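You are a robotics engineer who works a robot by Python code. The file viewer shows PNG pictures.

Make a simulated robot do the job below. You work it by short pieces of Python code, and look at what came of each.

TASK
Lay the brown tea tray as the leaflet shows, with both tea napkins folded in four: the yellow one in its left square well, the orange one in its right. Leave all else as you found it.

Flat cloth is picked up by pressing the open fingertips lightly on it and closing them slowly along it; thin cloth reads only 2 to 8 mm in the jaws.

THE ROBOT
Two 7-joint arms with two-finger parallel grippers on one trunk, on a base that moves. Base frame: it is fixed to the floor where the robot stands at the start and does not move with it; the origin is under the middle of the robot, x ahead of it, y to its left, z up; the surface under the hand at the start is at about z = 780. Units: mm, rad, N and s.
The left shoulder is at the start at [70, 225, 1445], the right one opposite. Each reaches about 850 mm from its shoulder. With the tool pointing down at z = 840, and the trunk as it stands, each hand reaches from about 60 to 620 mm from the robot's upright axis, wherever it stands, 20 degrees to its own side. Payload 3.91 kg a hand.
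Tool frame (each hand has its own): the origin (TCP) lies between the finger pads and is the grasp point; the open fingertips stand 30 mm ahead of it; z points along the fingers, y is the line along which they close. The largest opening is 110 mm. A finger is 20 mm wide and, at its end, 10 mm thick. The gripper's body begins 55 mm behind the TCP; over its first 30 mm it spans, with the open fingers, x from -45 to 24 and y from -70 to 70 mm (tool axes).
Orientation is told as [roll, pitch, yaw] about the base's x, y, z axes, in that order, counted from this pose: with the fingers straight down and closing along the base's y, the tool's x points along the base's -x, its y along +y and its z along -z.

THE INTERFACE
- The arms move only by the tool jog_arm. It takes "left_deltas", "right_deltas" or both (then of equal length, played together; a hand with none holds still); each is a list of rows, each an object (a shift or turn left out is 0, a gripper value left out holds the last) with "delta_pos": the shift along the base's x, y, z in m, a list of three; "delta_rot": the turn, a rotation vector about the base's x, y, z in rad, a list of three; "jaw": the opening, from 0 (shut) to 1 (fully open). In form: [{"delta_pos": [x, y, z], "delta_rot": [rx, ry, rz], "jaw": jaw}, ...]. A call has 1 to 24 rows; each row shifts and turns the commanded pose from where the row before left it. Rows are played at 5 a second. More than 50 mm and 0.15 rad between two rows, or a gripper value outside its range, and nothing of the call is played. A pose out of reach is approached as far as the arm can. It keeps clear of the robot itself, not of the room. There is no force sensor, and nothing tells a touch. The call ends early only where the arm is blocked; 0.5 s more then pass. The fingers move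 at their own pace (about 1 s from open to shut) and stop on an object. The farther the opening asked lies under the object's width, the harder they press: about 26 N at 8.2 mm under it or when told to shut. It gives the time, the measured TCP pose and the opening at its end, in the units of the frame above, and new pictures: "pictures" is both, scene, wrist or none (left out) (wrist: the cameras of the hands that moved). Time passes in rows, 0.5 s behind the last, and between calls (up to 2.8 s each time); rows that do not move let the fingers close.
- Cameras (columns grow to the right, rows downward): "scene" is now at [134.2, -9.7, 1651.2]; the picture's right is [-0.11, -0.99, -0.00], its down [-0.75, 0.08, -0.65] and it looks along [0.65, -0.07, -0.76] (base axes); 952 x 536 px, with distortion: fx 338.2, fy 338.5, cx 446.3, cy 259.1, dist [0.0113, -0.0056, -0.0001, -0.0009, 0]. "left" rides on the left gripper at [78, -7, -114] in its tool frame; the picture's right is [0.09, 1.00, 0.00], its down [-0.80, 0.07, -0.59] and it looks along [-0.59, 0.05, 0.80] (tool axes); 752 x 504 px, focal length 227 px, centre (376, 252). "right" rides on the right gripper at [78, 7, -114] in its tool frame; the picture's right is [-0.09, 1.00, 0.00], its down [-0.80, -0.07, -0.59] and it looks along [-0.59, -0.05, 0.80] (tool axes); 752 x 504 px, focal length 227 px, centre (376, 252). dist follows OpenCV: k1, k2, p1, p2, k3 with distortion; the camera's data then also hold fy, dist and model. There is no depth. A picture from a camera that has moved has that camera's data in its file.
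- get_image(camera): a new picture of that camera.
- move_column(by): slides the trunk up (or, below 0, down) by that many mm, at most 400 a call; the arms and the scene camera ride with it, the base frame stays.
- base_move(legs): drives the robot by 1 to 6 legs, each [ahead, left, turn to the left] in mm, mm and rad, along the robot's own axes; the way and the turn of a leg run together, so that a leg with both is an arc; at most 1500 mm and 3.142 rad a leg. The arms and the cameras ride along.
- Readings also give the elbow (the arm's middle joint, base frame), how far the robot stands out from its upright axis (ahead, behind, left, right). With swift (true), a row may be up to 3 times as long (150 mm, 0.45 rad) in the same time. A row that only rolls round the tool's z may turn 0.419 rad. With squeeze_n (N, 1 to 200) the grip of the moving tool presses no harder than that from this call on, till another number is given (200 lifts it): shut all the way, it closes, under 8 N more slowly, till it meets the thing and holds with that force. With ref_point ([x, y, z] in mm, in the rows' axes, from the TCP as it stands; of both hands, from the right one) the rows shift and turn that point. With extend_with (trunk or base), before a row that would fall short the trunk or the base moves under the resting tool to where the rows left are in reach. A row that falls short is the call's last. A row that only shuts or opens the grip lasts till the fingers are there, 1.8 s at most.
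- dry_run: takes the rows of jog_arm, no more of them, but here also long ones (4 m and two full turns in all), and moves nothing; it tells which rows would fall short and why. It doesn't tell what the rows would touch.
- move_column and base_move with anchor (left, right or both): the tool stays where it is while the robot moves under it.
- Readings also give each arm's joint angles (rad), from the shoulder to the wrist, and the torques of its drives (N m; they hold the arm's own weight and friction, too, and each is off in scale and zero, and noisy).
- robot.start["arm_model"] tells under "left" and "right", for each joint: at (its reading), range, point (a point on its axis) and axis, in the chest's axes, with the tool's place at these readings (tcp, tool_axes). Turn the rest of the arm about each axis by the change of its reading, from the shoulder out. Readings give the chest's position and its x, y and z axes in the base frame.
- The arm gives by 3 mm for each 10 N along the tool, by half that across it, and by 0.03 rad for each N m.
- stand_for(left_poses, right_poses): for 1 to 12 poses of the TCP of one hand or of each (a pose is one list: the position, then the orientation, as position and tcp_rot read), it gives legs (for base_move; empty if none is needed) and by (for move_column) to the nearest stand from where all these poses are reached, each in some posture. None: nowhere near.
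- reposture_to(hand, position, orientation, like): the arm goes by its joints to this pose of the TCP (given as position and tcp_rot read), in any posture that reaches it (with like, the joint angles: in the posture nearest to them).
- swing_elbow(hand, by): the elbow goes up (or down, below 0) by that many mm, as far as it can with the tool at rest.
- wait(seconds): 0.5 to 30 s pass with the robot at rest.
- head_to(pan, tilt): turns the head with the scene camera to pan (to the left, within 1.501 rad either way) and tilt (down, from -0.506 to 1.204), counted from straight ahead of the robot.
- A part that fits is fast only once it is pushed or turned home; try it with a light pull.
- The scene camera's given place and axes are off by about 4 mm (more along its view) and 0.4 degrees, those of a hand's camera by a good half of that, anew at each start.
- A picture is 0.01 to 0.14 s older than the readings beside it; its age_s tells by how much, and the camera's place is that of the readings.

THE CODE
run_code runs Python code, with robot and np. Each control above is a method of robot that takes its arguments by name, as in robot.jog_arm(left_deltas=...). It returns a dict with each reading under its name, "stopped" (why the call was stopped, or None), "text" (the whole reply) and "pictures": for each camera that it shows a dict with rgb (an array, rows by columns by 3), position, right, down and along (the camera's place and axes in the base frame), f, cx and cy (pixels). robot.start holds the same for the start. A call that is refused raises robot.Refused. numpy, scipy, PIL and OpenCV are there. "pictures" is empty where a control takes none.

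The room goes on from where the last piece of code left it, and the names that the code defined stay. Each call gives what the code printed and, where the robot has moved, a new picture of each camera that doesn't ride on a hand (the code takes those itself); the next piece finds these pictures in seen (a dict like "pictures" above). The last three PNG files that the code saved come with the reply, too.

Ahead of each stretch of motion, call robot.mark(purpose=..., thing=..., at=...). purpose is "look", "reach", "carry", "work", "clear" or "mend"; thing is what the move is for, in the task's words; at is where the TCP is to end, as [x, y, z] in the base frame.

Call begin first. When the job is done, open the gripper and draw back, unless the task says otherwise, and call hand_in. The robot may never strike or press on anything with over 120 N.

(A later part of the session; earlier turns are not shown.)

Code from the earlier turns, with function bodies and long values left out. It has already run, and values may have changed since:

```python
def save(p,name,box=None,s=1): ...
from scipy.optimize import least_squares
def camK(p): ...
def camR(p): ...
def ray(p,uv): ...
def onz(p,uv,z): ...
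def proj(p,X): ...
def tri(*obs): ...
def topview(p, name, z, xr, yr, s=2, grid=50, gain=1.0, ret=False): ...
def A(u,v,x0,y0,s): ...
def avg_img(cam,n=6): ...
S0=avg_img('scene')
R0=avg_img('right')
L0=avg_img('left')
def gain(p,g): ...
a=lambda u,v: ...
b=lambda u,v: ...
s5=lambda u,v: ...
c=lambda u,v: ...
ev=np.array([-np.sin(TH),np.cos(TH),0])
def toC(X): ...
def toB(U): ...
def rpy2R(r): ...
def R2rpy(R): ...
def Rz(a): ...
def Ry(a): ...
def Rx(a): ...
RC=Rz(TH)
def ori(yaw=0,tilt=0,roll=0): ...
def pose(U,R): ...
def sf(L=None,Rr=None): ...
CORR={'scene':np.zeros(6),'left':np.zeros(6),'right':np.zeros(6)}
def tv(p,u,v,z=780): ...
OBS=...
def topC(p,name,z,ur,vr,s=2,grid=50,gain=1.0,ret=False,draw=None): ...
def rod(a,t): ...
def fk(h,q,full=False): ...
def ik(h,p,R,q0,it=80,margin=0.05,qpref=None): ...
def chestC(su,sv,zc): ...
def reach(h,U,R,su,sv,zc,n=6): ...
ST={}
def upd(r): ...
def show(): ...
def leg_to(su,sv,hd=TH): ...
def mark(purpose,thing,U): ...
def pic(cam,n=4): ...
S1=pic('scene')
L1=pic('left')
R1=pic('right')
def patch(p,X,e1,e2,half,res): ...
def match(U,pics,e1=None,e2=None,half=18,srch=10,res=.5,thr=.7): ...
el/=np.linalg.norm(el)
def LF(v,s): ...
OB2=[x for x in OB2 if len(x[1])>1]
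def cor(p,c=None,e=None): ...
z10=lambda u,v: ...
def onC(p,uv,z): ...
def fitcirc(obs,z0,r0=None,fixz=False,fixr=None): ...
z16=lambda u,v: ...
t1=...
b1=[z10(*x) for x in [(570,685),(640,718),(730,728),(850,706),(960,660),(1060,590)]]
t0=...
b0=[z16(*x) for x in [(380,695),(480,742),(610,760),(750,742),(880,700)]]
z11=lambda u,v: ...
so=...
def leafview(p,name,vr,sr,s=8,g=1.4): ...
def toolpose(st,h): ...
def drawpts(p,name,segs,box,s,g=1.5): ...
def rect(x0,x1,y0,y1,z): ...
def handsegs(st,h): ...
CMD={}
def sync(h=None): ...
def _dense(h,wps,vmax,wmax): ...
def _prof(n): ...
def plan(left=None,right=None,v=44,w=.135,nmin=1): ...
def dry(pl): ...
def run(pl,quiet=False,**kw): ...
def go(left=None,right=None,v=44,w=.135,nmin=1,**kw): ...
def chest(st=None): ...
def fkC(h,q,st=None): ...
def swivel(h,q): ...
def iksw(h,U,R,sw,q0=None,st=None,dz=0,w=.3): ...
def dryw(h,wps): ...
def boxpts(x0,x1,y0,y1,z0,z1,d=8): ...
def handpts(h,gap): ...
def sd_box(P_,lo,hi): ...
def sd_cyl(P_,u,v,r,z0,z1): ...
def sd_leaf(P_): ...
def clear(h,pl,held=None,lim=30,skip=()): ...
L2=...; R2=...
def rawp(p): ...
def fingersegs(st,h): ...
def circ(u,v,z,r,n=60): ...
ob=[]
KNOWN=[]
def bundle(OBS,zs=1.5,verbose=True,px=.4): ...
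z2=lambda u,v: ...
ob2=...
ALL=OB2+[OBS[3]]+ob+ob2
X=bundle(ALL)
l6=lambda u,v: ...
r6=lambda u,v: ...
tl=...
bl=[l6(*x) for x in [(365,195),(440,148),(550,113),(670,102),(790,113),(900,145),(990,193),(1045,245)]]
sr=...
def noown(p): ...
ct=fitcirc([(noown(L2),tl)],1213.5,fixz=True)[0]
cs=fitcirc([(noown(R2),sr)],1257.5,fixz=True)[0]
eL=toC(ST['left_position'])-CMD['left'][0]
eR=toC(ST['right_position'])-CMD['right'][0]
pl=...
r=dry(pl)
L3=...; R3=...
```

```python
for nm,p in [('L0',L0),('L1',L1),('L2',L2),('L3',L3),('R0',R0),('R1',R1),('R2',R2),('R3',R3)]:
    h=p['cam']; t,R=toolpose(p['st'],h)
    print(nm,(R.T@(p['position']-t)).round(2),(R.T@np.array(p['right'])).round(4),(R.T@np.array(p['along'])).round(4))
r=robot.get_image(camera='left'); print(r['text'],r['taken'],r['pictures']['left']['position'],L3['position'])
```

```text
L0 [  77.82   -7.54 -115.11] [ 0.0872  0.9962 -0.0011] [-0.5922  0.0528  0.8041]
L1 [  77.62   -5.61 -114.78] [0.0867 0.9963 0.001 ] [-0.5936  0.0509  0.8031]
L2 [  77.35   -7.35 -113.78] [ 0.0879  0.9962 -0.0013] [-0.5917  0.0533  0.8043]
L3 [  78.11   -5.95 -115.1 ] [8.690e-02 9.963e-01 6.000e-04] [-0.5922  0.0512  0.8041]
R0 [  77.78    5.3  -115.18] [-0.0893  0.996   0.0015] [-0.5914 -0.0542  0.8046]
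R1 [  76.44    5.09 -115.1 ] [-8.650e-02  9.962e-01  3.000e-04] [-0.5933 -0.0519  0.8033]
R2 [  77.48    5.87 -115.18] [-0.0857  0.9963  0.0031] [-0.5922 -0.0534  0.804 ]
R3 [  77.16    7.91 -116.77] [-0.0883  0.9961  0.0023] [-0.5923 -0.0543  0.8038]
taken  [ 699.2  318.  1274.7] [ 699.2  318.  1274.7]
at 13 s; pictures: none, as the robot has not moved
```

```python
MOUNT={}
for h,sg in [('left',-1),('right',1)]:
    rt=np.array([-sg*.0875,.9962,0]); al=np.array([-.5923,-sg*.0525,.804]); dn=np.cross(al,rt)
    M=np.array([rt,dn,al]); U_,S_,V_=np.linalg.svd(M); MOUNT[h]=(np.array([77.7,sg*6.7,-114.6]),U_@V_)
def camtool(p):
    raw=p.get('raw',p); m,M=MOUNT[raw['cam']]; R=camR(raw).T@M; return np.array(raw['position'])-R@m,R
def fingersegs(p,gap=None):
    t,R=camtool(p); g=(gap if gap is not None else p['st'][p['cam']+'_finger_gap'])/2; L=[]
    for s_ in (1,-1):
        L.append(np.array([[9.5,s_*g,-20],[9.5,s_*g,30],[-9.5,s_*g,30],[-9.5,s_*g,-20]])); L.append(np.array([[9.5,s_*g,30],[9.5,s_*(g+8),30]]))
    return [t+x@R.T for x in L]
KNOWN=[]
for p,y0,pts in [(L2,140,[(214,357),(234,497),(1157,440),(1114,570)]),(R2,130,[(216,517),(262,650),(1167,440),(1153,590)])]:
    t,R=camtool(p); KNOWN.append((p,t+np.array([[9.4,-55,30],[-9.4,-55,30],[9.4,55,30],[-9.4,55,30]])@R.T,np.array([A(u,v,260,y0,6) for u,v in pts])))
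X=bundle(ALL); print(toC(X[[0,1,2,3,4,5,6,7,8]]).round(1),toC(X[-4:]).round(1))
tl3=[l6(*x) for x in [(270,465),(295,520),(370,570),(480,608),(620,634),(760,642),(900,628),(1000,597),(1060,552),(1075,515)]]
bl3=[l6(*x) for x in [(295,340),(360,287),(470,250),(620,234),(760,244),(900,280),(1000,330),(1060,385)]]
print(fitcirc([(noown(L3),tl3),(noown(L2),tl),(S1,t1)],1213)); print(fitcirc([(noown(L3),bl3),(noown(L2),bl),(S1,b1)],1199))
print('tool',toC(camtool(L3)[0]).round(1),CMD['left'][0])
for z in [1212,1213,1214,1215]: print(z,fitcirc([(noown(L3),tl3)],z,fixz=True),fitcirc([(noown(L2),tl)],z,fixz=True),fitcirc([(noown(L3),bl3)],z-14,fixz=True),fitcirc([(noown(L2),bl)],z-14,fixz=True))
sr3=[r6(*x) for x in [(252,495),(285,350),(385,220),(520,140),(680,116),(850,142),(990,228),(1085,355),(1117,495),(1085,660),(980,795),(830,868),(680,886),(520,857),(380,775),(282,640)]]
print(fitcirc([(noown(R3),sr3),(noown(R2),sr)],1257.5),toC(camtool(R3)[0]).round(1),CMD['right'][0])
drawpts(L3,'a.png',fingersegs(L3),(260,140,500,280),6,1.8)
```

```text
{'scene': array([ 2. ,  5.6, -5.8, -4.5,  3.6, -0.5]), 'left': array([ 0.9,  1.4, -1.7, -0.4,  1.3, -0.7]), 'right': array([ 0.7, -1.1,  0.1,  2. ,  1.8,  0.9])} rms 0.4239387163793416 [[0.1, 0.2, -0.3, -0.5, 0.3, -0.0], [0.6, 0.2, 0.8, 0.2, 1.4, -0.1], [-0.1, 0.1, -0.5, -0.4, -0.1, 0.2], [0.1, 0.1, -0.1, 0.6, 0.8, 1.0], [0.1, 0.0, 0.2, -0.1, 0.2, -0.1], [-0.2, 0.5, -0.0, -0.9, -0.4, -0.5], [-0.3, -1.4, -0.6, 0.6, -0.7, 0.5], [0.3, 0.6, -0.3, -0.0, 0.1, 1.2]] known [ 0.5  0.4  0.   1.7 -0.1 -1.5 -0.  -0.1  0.4 -0.  -0.2  0.5  0.3 -0.
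 -1.  -2. ]
[[ 553.2   57.4  777.2]
 [ 539.4 -191.7  777.1]
 [ 803.9   49.1  777.4]
 [ 797.3 -197.2  777.5]
 [ 542.7  149.4  780.6]
 [ 543.4  498.2  782.9]
 [ 543.7  323.8  780.9]
 [ 383.3  287.4  782.4]
 [ 383.9  361.9  783.6]] [[ 675.2  569.2 1201.2]
 [ 900.6  573.1 1195.6]
 [ 674.4 -202.6 1198.2]
 [ 892.9 -206.  1197.5]]
(array([ 782.4,  481.1, 1214.5,   54.2]), 1.83)
(array([ 785.6,  481.5, 1198.7,   54.3]), 0.56)
tool [ 736.5  482.3 1237.5] [ 738.          481.85358008 1237.        ]
1212 (array([ 790. ,  482.5, 1212. ,   55.7]), 0.74) (array([ 789.5,  481.9, 1212. ,   55.8]), 0.41) (array([ 786.8,  481.7, 1198. ,   54.7]), 0.24) (array([ 787.9,  481.9, 1198. ,   54.9]), 0.29)
1213 (array([ 787.1,  482.4, 1213. ,   54.8]), 0.73) (array([ 787.1,  481.8, 1213. ,   55.1]), 0.41) (array([ 784.5,  481.6, 1199. ,   54. ]), 0.24) (array([ 785.9,  481.9, 1199. ,   54.3]), 0.29)
1214 (array([ 784.2,  482.3, 1214. ,   54. ]), 0.72) (array([ 784.8,  481.7, 1214. ,   54.4]), 0.4) (array([ 782.1,  481.5, 1200. ,   53.3]), 0.23) (array([ 783.8,  481.8, 1200. ,   53.8]), 0.29)
1215 (array([ 781.2,  482.2, 1215. ,   53.1]), 0.71) (array([ 782.4,  481.6, 1215. ,   53.8]), 0.4) (array([ 779.7,  481.5, 1201. ,   52.6]), 0.23) (array([ 781.8,  481.7, 1201. ,   53.2]), 0.28)
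(array([ 765.1, -104. , 1259.5,   50.1]), 0.43) [ 764.5 -103.3 1285.5] [ 765.5        -102.64126627 1282.5       ]
at 13 s; pictures: a.png
```

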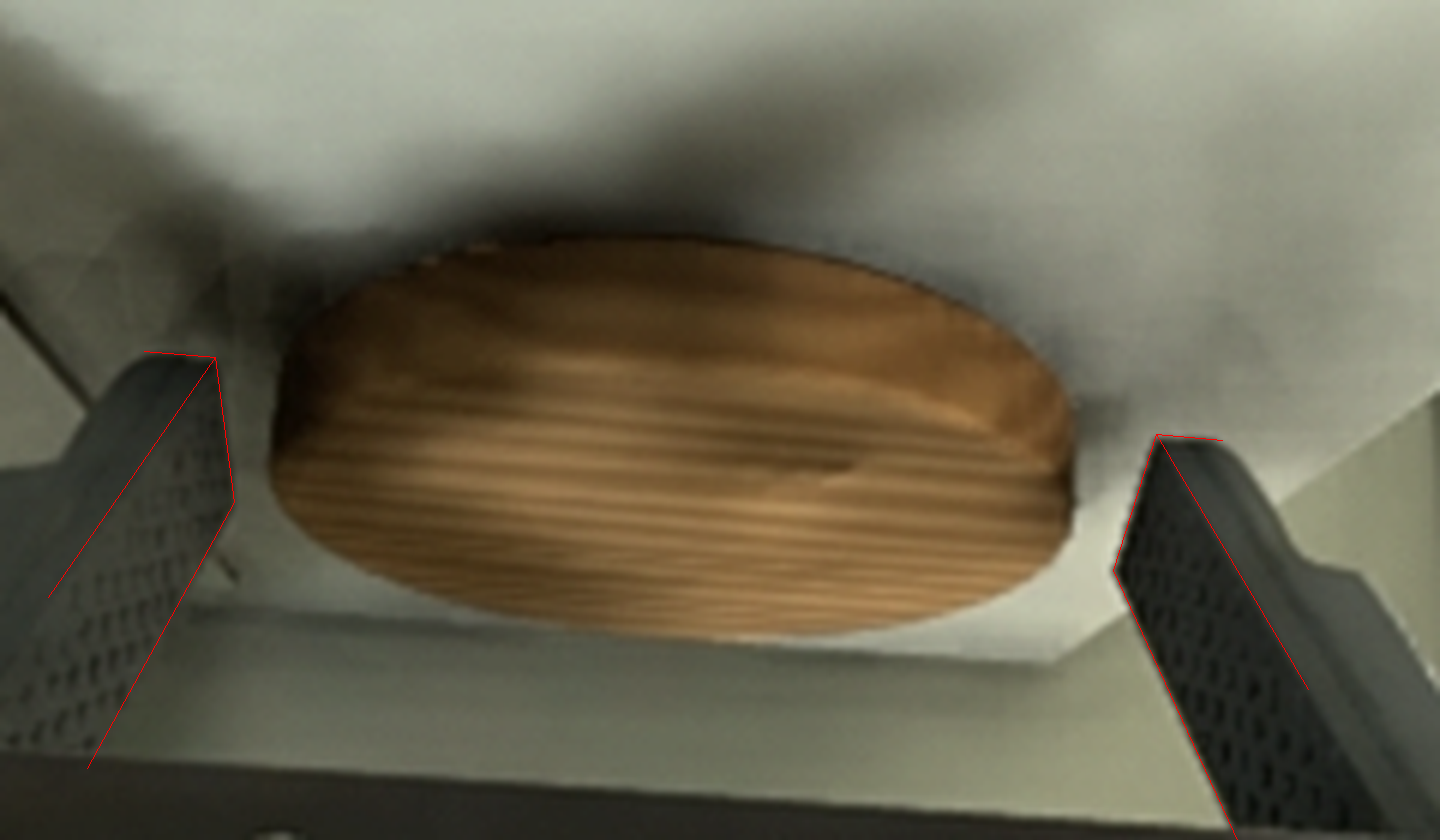

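```python
mark('reach','trivet (left hand) and strainer (right hand)',[773,481.5,1231.5])
go(left=[(CMD['left'][0]+[35.5,-.3,-5.5],)],right=[(CMD['right'][0]+[.6,-.7,-1.5],)],v=9)
L4=pic('left');R4=pic('right')
drawpts(L4,'a.png',fingersegs(L4)+[circ(784,482,1214,54),circ(784,482,1199,54)],(260,140,500,280),6,1.8)
drawpts(R4,'b.png',fingersegs(R4),(260,130,500,290),6,1.5)
print(toC(camtool(L4)[0]),toC(camtool(R4)[0]))
```

```text
err {'left': (array([-1.1, -0.5,  0.5]), array([ 0.22, -0.11,  0.06])), 'right': (array([-1.6,  0.1,  0.3]), array([0.23, 0.  , 0.11]))}
left C [ 772.4  481.  1232. ] z [ 0.644  0.004 -0.765] y [-0.001  1.     0.004] gap 109.9 q [ 0.83  0.98 -0.63  1.84 -1.29 -0.69  1.97] elb [ 393.  664. 1339.]
right C [ 764.5 -103.2 1281.3] z [-0.     0.004 -1.   ] y [-0.002  1.     0.004] gap 109.8 q [ 2.21  0.53 -2.42  1.29 -1.25  0.65  2.2 ] elb [ 469. -167. 1591.]
base [175.7 195.3   0. ] -0.1 chest z 1445.6 t 14.0 stopped None
[ 774.01917102  481.59161839 1232.3350858 ] [ 764.47430634 -104.5427291  1282.34323246]
at 14 s; pictures: scene, a.png, b.png
```

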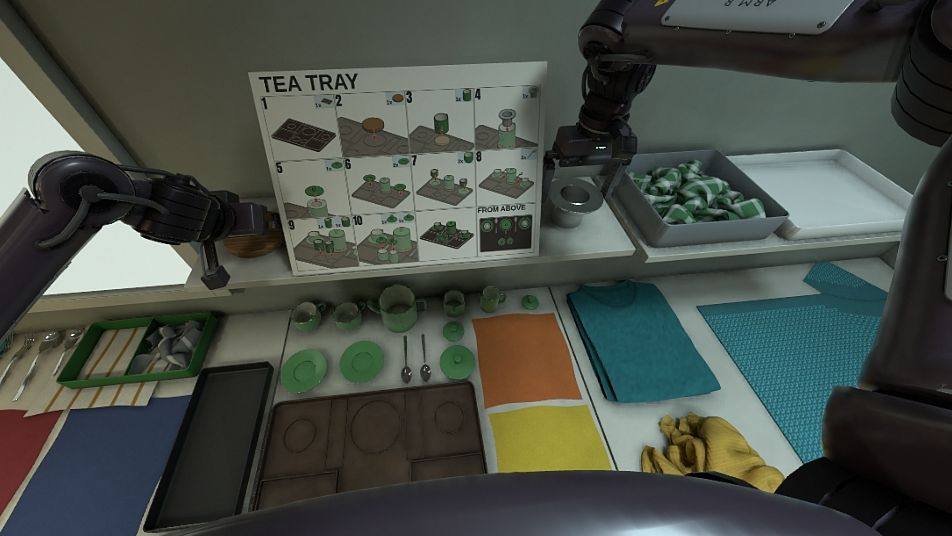

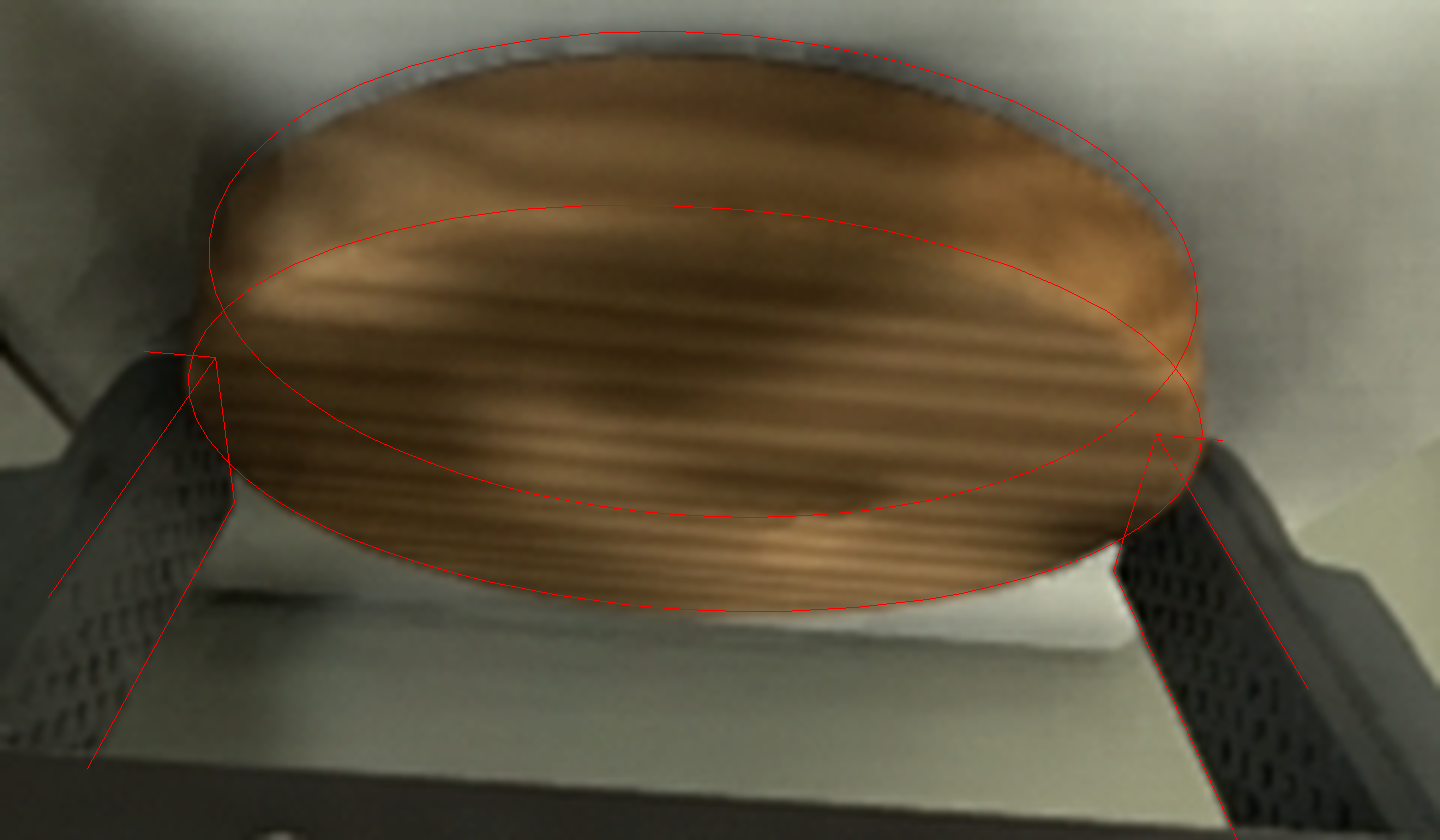

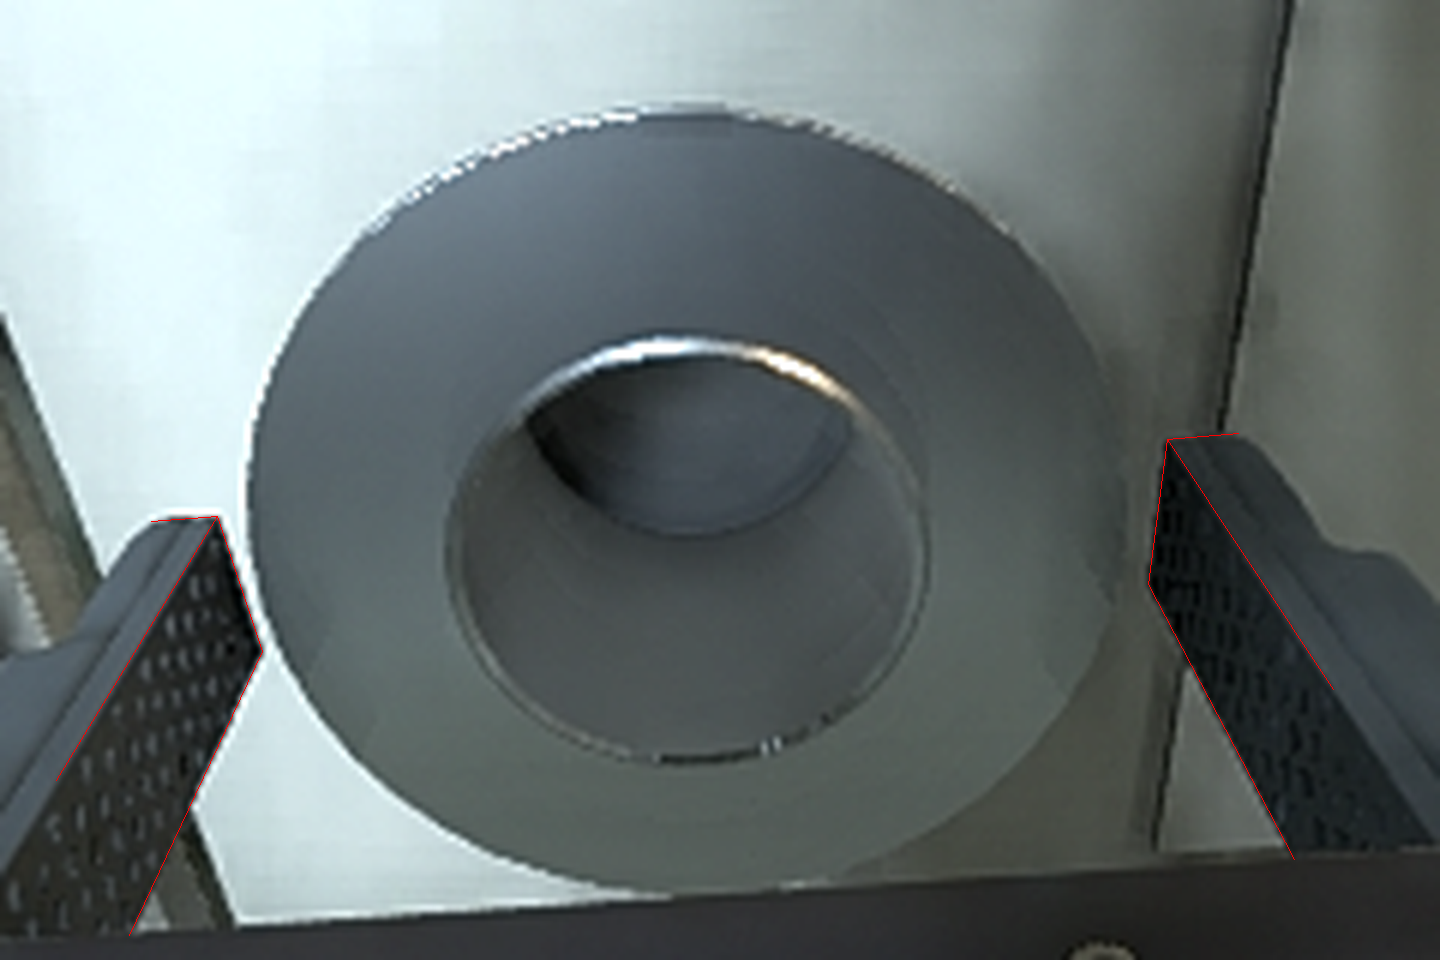

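```python
def grip(left=None,right=None,n=1,**kw):
    k={}
    for h,g in [('left',left),('right',right)]:
        if g is not None: k[h+'_deltas']=[{'jaw':g/110}]*n; CMD[h][2]=g/110
    r=upd(robot.jog_arm(**k,**kw)); print('gaps',ST['left_finger_gap'],ST['right_finger_gap'],r['stopped']); return r
mark('reach','trivet and strainer',[773,481.5,1231.5])
grip(left=0,right=0,squeeze_n=22)
mark('carry','trivet and strainer',[768,484,1258])
go(left=[([768,484,1258],ori(0,41))],right=[([760,-105,1308],)],v=16)
L5=pic('left');R5=pic('right')
drawpts(L5,'a.png',fingersegs(L5),(260,100,500,280),5,1.8)
drawpts(R5,'b.png',fingersegs(R5),(260,130,500,290),6,1.5)
```

```text
gaps 107.7 97.6 None
err {'left': (array([-1.3,  1.2,  3.4]), array([-0.04,  0.09, -0.05])), 'right': (array([-4.1, -0. ,  2.5]), array([0.11, 0.23, 0.22]))}
left C [ 766.7  485.2 1261.4] z [ 0.655 -0.001 -0.756] y [ 0.001  1.    -0.001] gap 107.7 q [ 0.95  1.04 -0.7   1.89 -1.32 -0.62  2.06] elb [ 392.  674. 1364.]
right C [ 755.9 -105.  1310.5] z [-0.004  0.002 -1.   ] y [-0.004  1.     0.002] gap 97.6 q [ 2.27  0.53 -2.42  1.3  -1.31  0.69  2.17] elb [ 459. -171. 1607.]
base [175.7 195.3   0. ] -0.1 chest z 1445.7 t 16.8 stopped None
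at 17 s; pictures: scene, a.png, b.png
```

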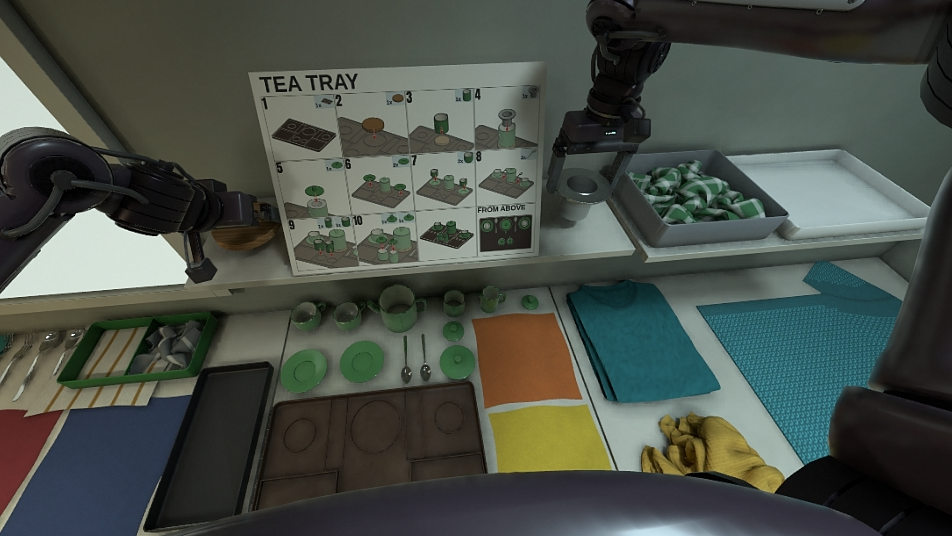

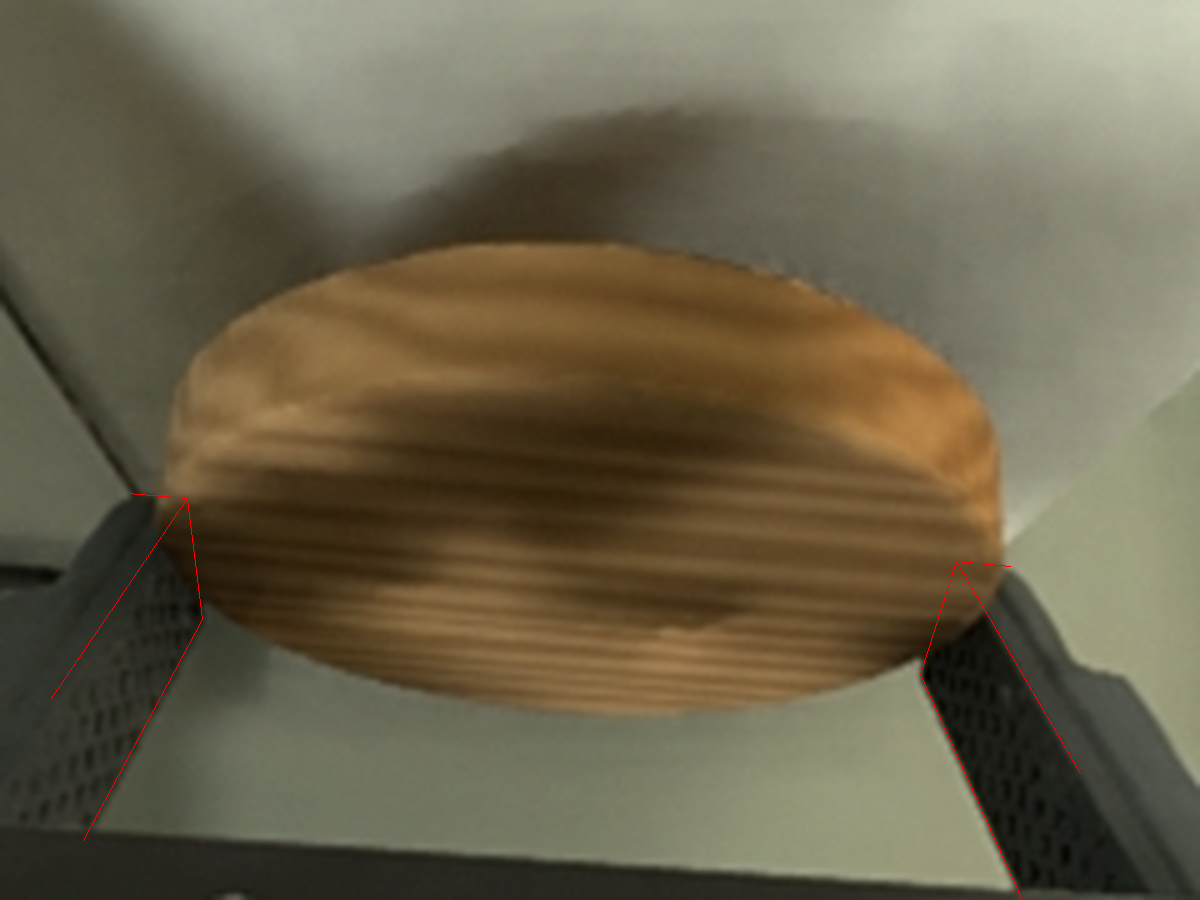

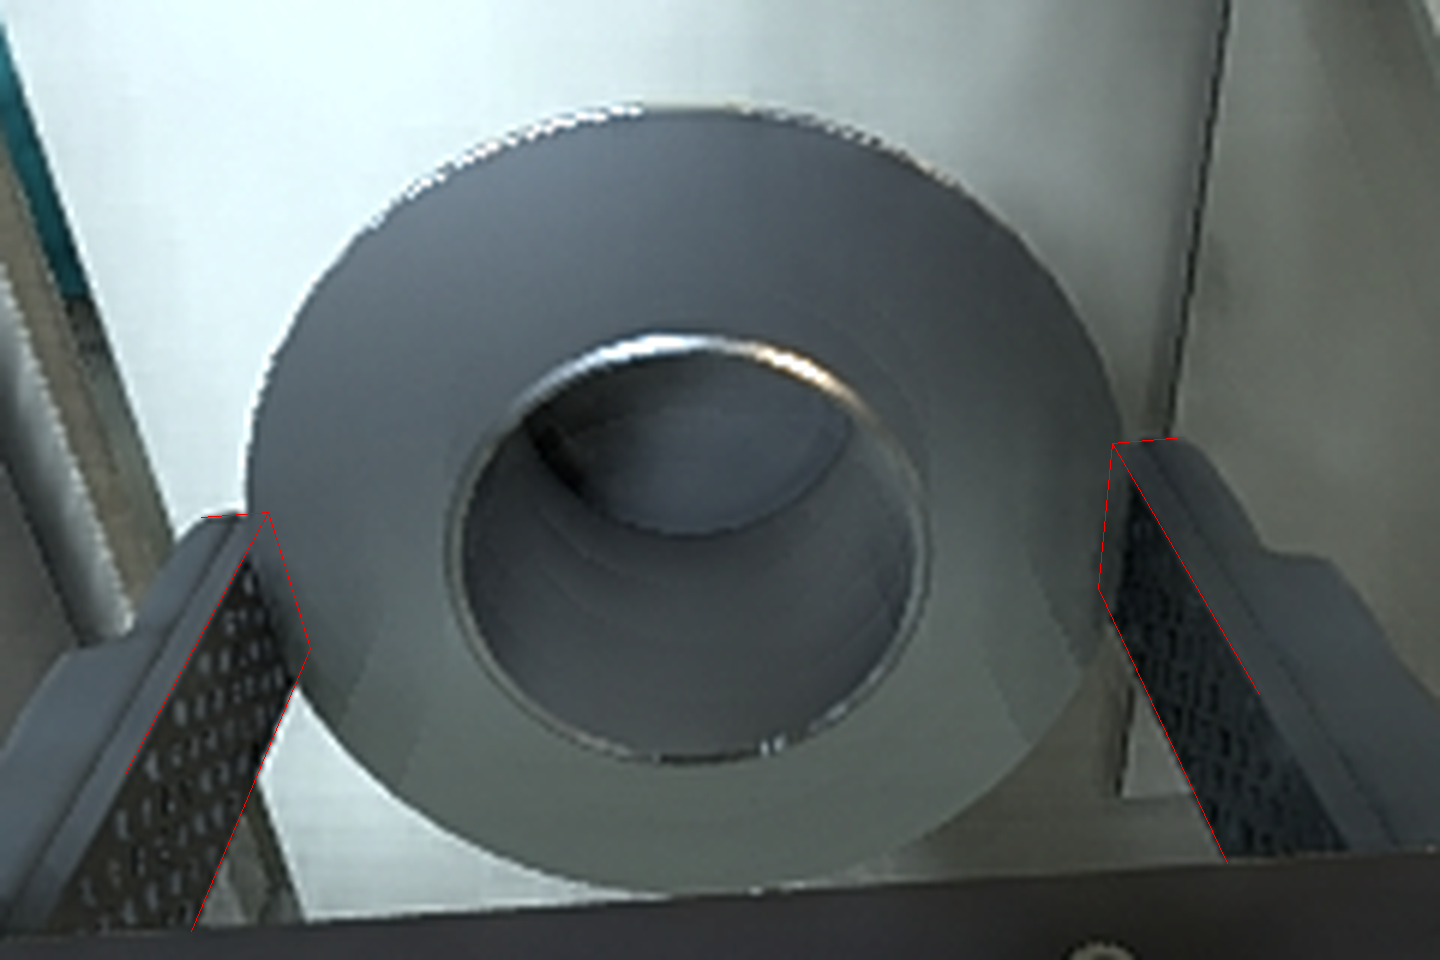

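```python
c2=lambda u,v:A(u,v,265,275,5); c0=lambda u,v:A(u,v,280,215,5)
M={}
def rimfit(nm,p2,p0,z):
    r=fitcirc([(S1,[c2(*x) for x in p2]),(S0,[c0(*x) for x in p0])],z); M[nm]=r[0]; print(nm,r)
rimfit('pot',[(571,130),(590,80),(625,54),(665,46),(710,60),(742,95),(751,130),(735,170),(700,190),(655,198),(610,190),(582,165)],[(519,135),(535,97),(570,78),(610,74),(650,87),(675,125),(665,160),(635,180),(595,185),(550,177),(526,158)],885)
rimfit('cupL',[(132,195),(150,162),(185,140),(220,135),(250,150),(259,178),(243,215),(205,240),(165,243),(138,222)],[(172,130),(188,100),(220,85),(255,87),(277,110),(268,138),(235,154),(195,155)],835)
rimfit('cupR',[(342,195),(358,160),(395,138),(435,137),(462,158),(466,188),(445,222),(405,240),(365,236),(346,218)],[(333,165),(348,130),(385,112),(420,117),(440,145),(430,175),(395,193),(355,192)],835)
rimfit('sugar',[(893,115),(910,88),(945,77),(982,88),(998,118),(985,150),(945,163),(908,150)],[(808,188),(822,160),(852,150),(885,162),(898,190),(885,212),(850,221),(820,212)],835)
rimfit('cream',[(1087,88),(1100,62),(1128,54),(1158,65),(1171,92),(1160,118),(1128,128),(1098,116)],[(975,190),(990,165),(1017,158),(1045,168),(1057,192),(1042,215),(1012,222),(985,212)],845)
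for nm,a2,a0 in [('knob pot',(964,416),(797,424)),('knob sugar',(942,263),(818,302)),('knob cream',(1331,118),(1205,264)),('spout',(524,137),(484,127)),('pot handle top',(800,125),(715,160)),('spoonL end',(702,302),(609,303)),('spoonL tip',(709,544),(560,479)),('spoonR end',(790,294),(685,311)),('spoonR tip',(807,534),(643,489))]:
    X,e=tri((cor(S1),c2(*a2)),(cor(S0),c0(*a0))); M[nm]=toC(X); print(nm,toC(X).round(1),e)
rimfit('saucerL',[(77,512),(100,440),(160,388),(230,371),(290,395),(313,450),(290,520),(230,573),(170,590),(105,568)],[(72,362),(95,310),(145,277),(200,268),(248,287),(264,328),(245,375),(200,410)],795)
rimfit('saucerR',[(374,445),(395,380),(445,340),(505,328),(565,350),(597,412),(578,478),(525,525),(462,539),(400,510)],[(309,370),(330,320),(380,287),(430,280),(478,300),(499,345),(480,395),(430,428),(380,436),(328,414)],795)
rimfit('lidP',[(875,435),(895,380),(955,350),(1020,372),(1050,435),(1030,495),(965,523),(900,497)],[(718,448),(742,400),(798,381),(855,402),(875,448),(852,497),(797,517),(742,495)],788)
rimfit('lidS',[(889,280),(905,243),(980,245),(996,282),(978,320),(943,332),(905,318)],[(770,325),(785,295),(852,297),(867,327),(850,355),(818,364),(783,352)],788)
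rimfit('lidC',[(1283,137),(1297,108),(1357,110),(1369,140),(1355,167),(1326,175),(1295,162)],[(1162,278),(1175,252),(1232,255),(1244,280),(1230,305),(1202,313),(1173,302)],788)
```

```text
pot (array([826.2, 255.4, 885.8,  48.8]), 1.42)
cupL (array([843.8, 516.4, 838.7,  34.4]), 0.94)
cupR (array([834.4, 403.8, 832.9,  35.1]), 1.13)
sugar (array([840.3,  97.1, 839.4,  29.9]), 0.66)
cream (array([837. ,  -7.1, 855.1,  25.7]), 0.98)
knob pot [673.3 109.2 812.4] [array([ 0., -0.]), array([-0.,  0.])]
knob sugar [762.  109.  815.7] [array([ 0.1, -0.2]), array([-0.2,  0.1])]
knob cream [ 835.5 -134.4  805. ] [array([-0.3,  0.5]), array([ 0.4, -0.4])]
spout [836.6 333.  866.3] [array([-0.2,  0.2]), array([ 0.2, -0.2])]
pot handle top [825.5 181.6 868.7] [array([-0.1,  0.2]), array([ 0.2, -0.1])]
spoonL end [769.6 245.4 783.5] [array([-0.2,  0.3]), array([ 0.2, -0.2])]
spoonL tip [630.5 245.2 791.1] [array([ 0.2, -0.2]), array([-0.2,  0.1])]
spoonR end [768.3 195.4 785. ] [array([-0.1,  0.2]), array([ 0.1, -0.1])]
spoonR tip [629.6 195.2 791.8] [array([ 0.2, -0.3]), array([-0.2,  0.2])]
saucerL (array([695. , 507.9, 795.4,  58.4]), 0.58)
saucerR (array([704.2, 360.3, 794.2,  58.7]), 0.72)
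lidP (array([674.5, 109.3, 786.9,  47.6]), 0.57)
lidS (array([763.6, 108.7, 791.6,  31.1]), 0.48)
lidC (array([ 832.4, -134. ,  791.6,   26.9]), 1.39)
at 17 s; pictures: none, as the robot has not moved
```

```python
sync()
def cylpts(c,r,z0,z1,R):
    "points of an upright cylinder at offset c (counter axes) from the TCP, in tool axes for tool orientation R"
    t=np.linspace(0,2*np.pi,24,endpoint=False); P_=np.concatenate([np.c_[c[0]+r*np.cos(t),c[1]+r*np.sin(t),np.full(24,z)] for z in np.linspace(z0,z1,4)]); return P_@(RC.T@R)
hT=cylpts([11,0],54,-33,-18,ori(0,40)); hS=np.r_[cylpts([0,0],50,-26,-23,ori()),cylpts([0,0],28,-84,-26,ori())]
pl=plan(left=[([700,550,1262],ori(0,46)),([615,615,1245],ori(0,50)),([585,585,1160],ori(0,43)),([550,420,1060],ori(0,40)),([532,324,1012],ori(0,40))],
        right=[([640,-104,1312],),([585,-80,1290],),([560,0,1200],)])
clear('left',pl,hT);clear('right',pl,hS); r=dry(pl)
if 'every row is in reach' in r['text']:
    mark('carry','trivet to its ring on the tray',[532,324,857]); run(pl)
```

```text
left clearances [(('held', 'shelf'), (15.7, 5.8)), (('body', 'leaflet'), (27.2, 0.0))]
right clearances [(('body', 'leaflet'), (22.0, 0.0)), (('held', 'shelf'), (26.4, 0.0))]
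16 rows; every row is in reach
err {'left': (array([ 0.6, -2.9, -3.6]), array([-0.18, -0.11,  0.02])), 'right': (array([ 2.6,  2.2, -2.5]), array([-0.17, -0.4 ,  0.  ]))}
left C [ 532.6  321.1 1008.4] z [ 0.644 -0.002 -0.765] y [-0.     1.    -0.003] gap 107.7 q [ 0.43  0.85 -1.7   2.13  0.99 -1.12  0.73] elb [ 336.  633. 1251.]
right C [ 562.6    2.2 1197.5] z [ 0.003 -0.001 -1.   ] y [-0.004  1.    -0.001] gap 97.6 q [ 2.18  0.82 -2.22  2.22 -1.19  0.22  2.87] elb [ 430. -239. 1561.]
base [175.7 195.3   0. ] -0.1 chest z 1445.8 t 21.2 stopped None
at 21 s; pictures: scene
```

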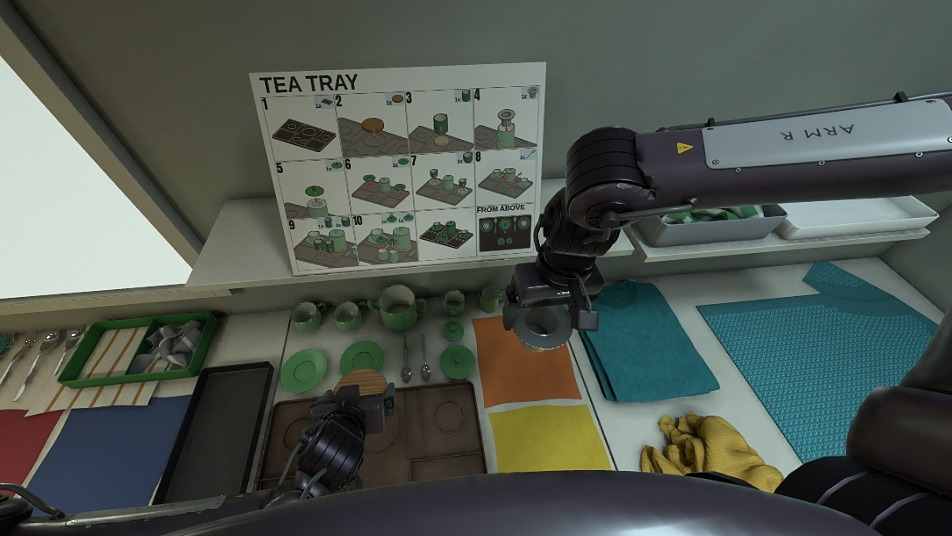

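```python
mark('carry','trivet to its ring on the tray',[532,322,855])
r=upd(robot.move_column(by=-155)); show(); sync()
S6=pic('scene');L6=pic('left');R6=pic('right')
drawpts(L6,'a.png',fingersegs(L6)+[circ(543.7,323.8,784,58)],(180,20,580,290),3.6,1.8)
save(gain(R6,1.3),'b.png',None,2)
print(toC(camtool(L6)[0]))
```

```text
left C [532.3 322.2 854.4] z [ 0.644 -0.002 -0.765] y [-0.     1.    -0.003] gap 107.7 q [ 0.43  0.85 -1.7   2.13  0.99 -1.12  0.73] elb [ 335.  631. 1096.]
right C [ 561.3    2.  1043.1] z [ 0.004 -0.001 -1.   ] y [-0.004  1.    -0.001] gap 97.6 q [ 2.18  0.82 -2.21  2.22 -1.19  0.22  2.87] elb [ 430. -239. 1404.]
base [175.7 195.3   0. ] -0.1 chest z 1291.5 t 23.7 stopped None
[531.02607055 322.62989025 854.82036816]
at 24 s; pictures: scene, a.png, b.png
```

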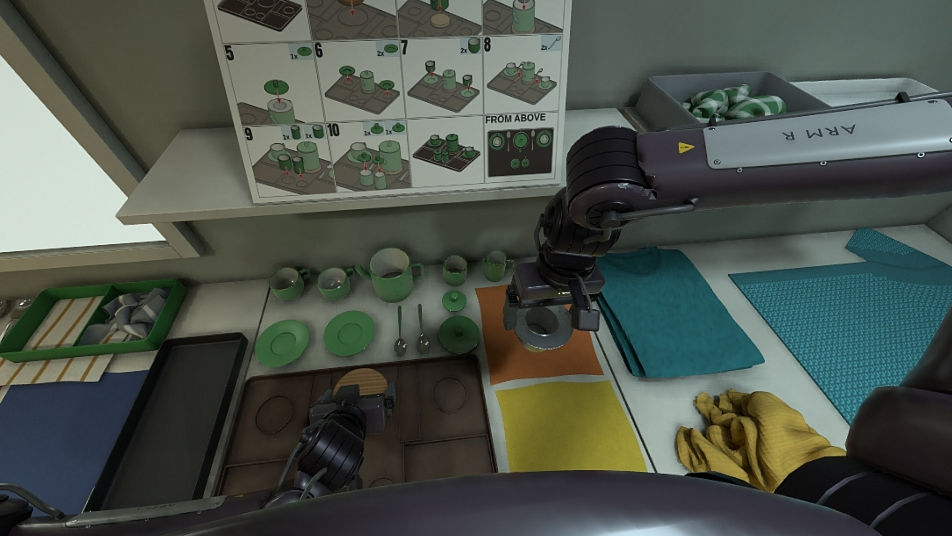

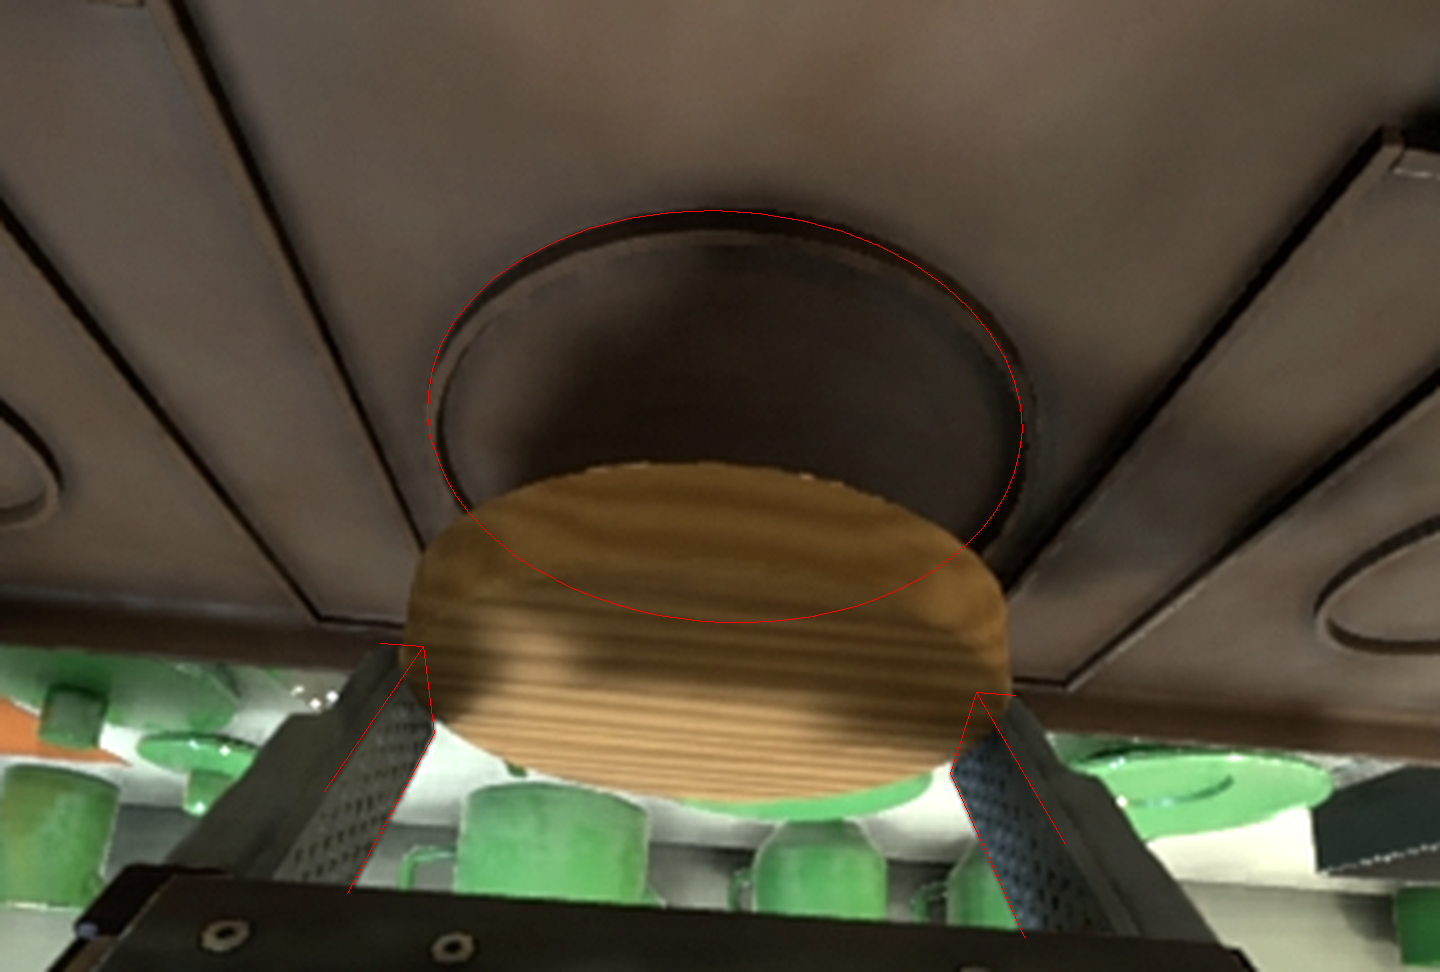

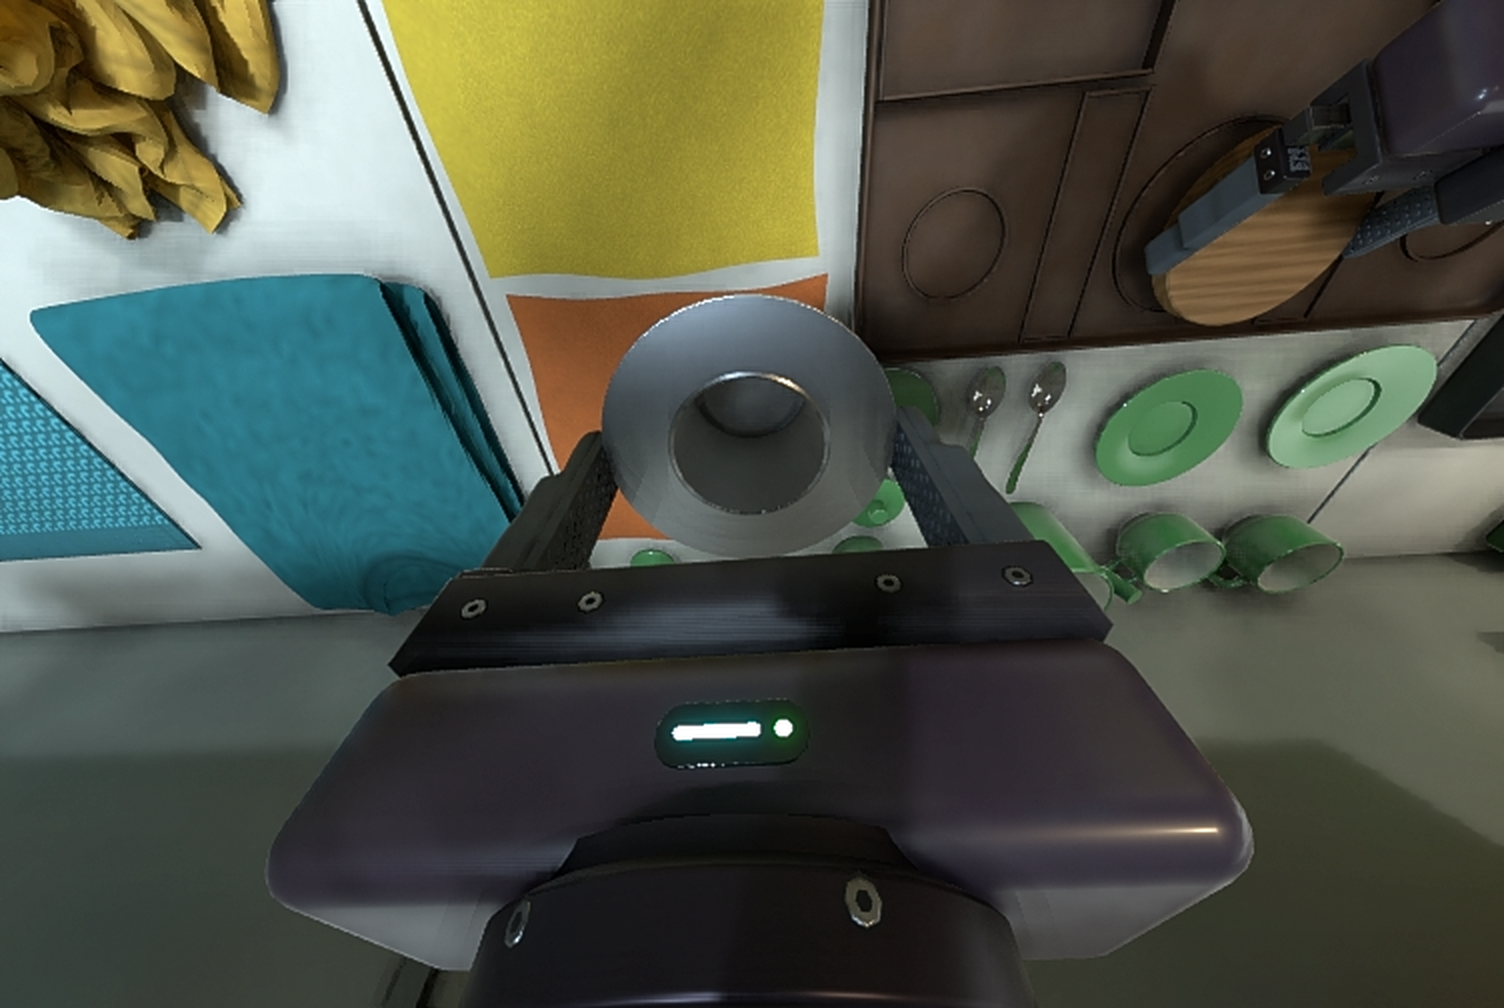

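```python
drawpts(L6,'a.png',[],(285,65,485,200),7.5,2.5)
drawpts(R6,'b.png',[],(430,30,730,190),5,2.2)
```

```text
at 24 s; pictures: a.png, b.png
```

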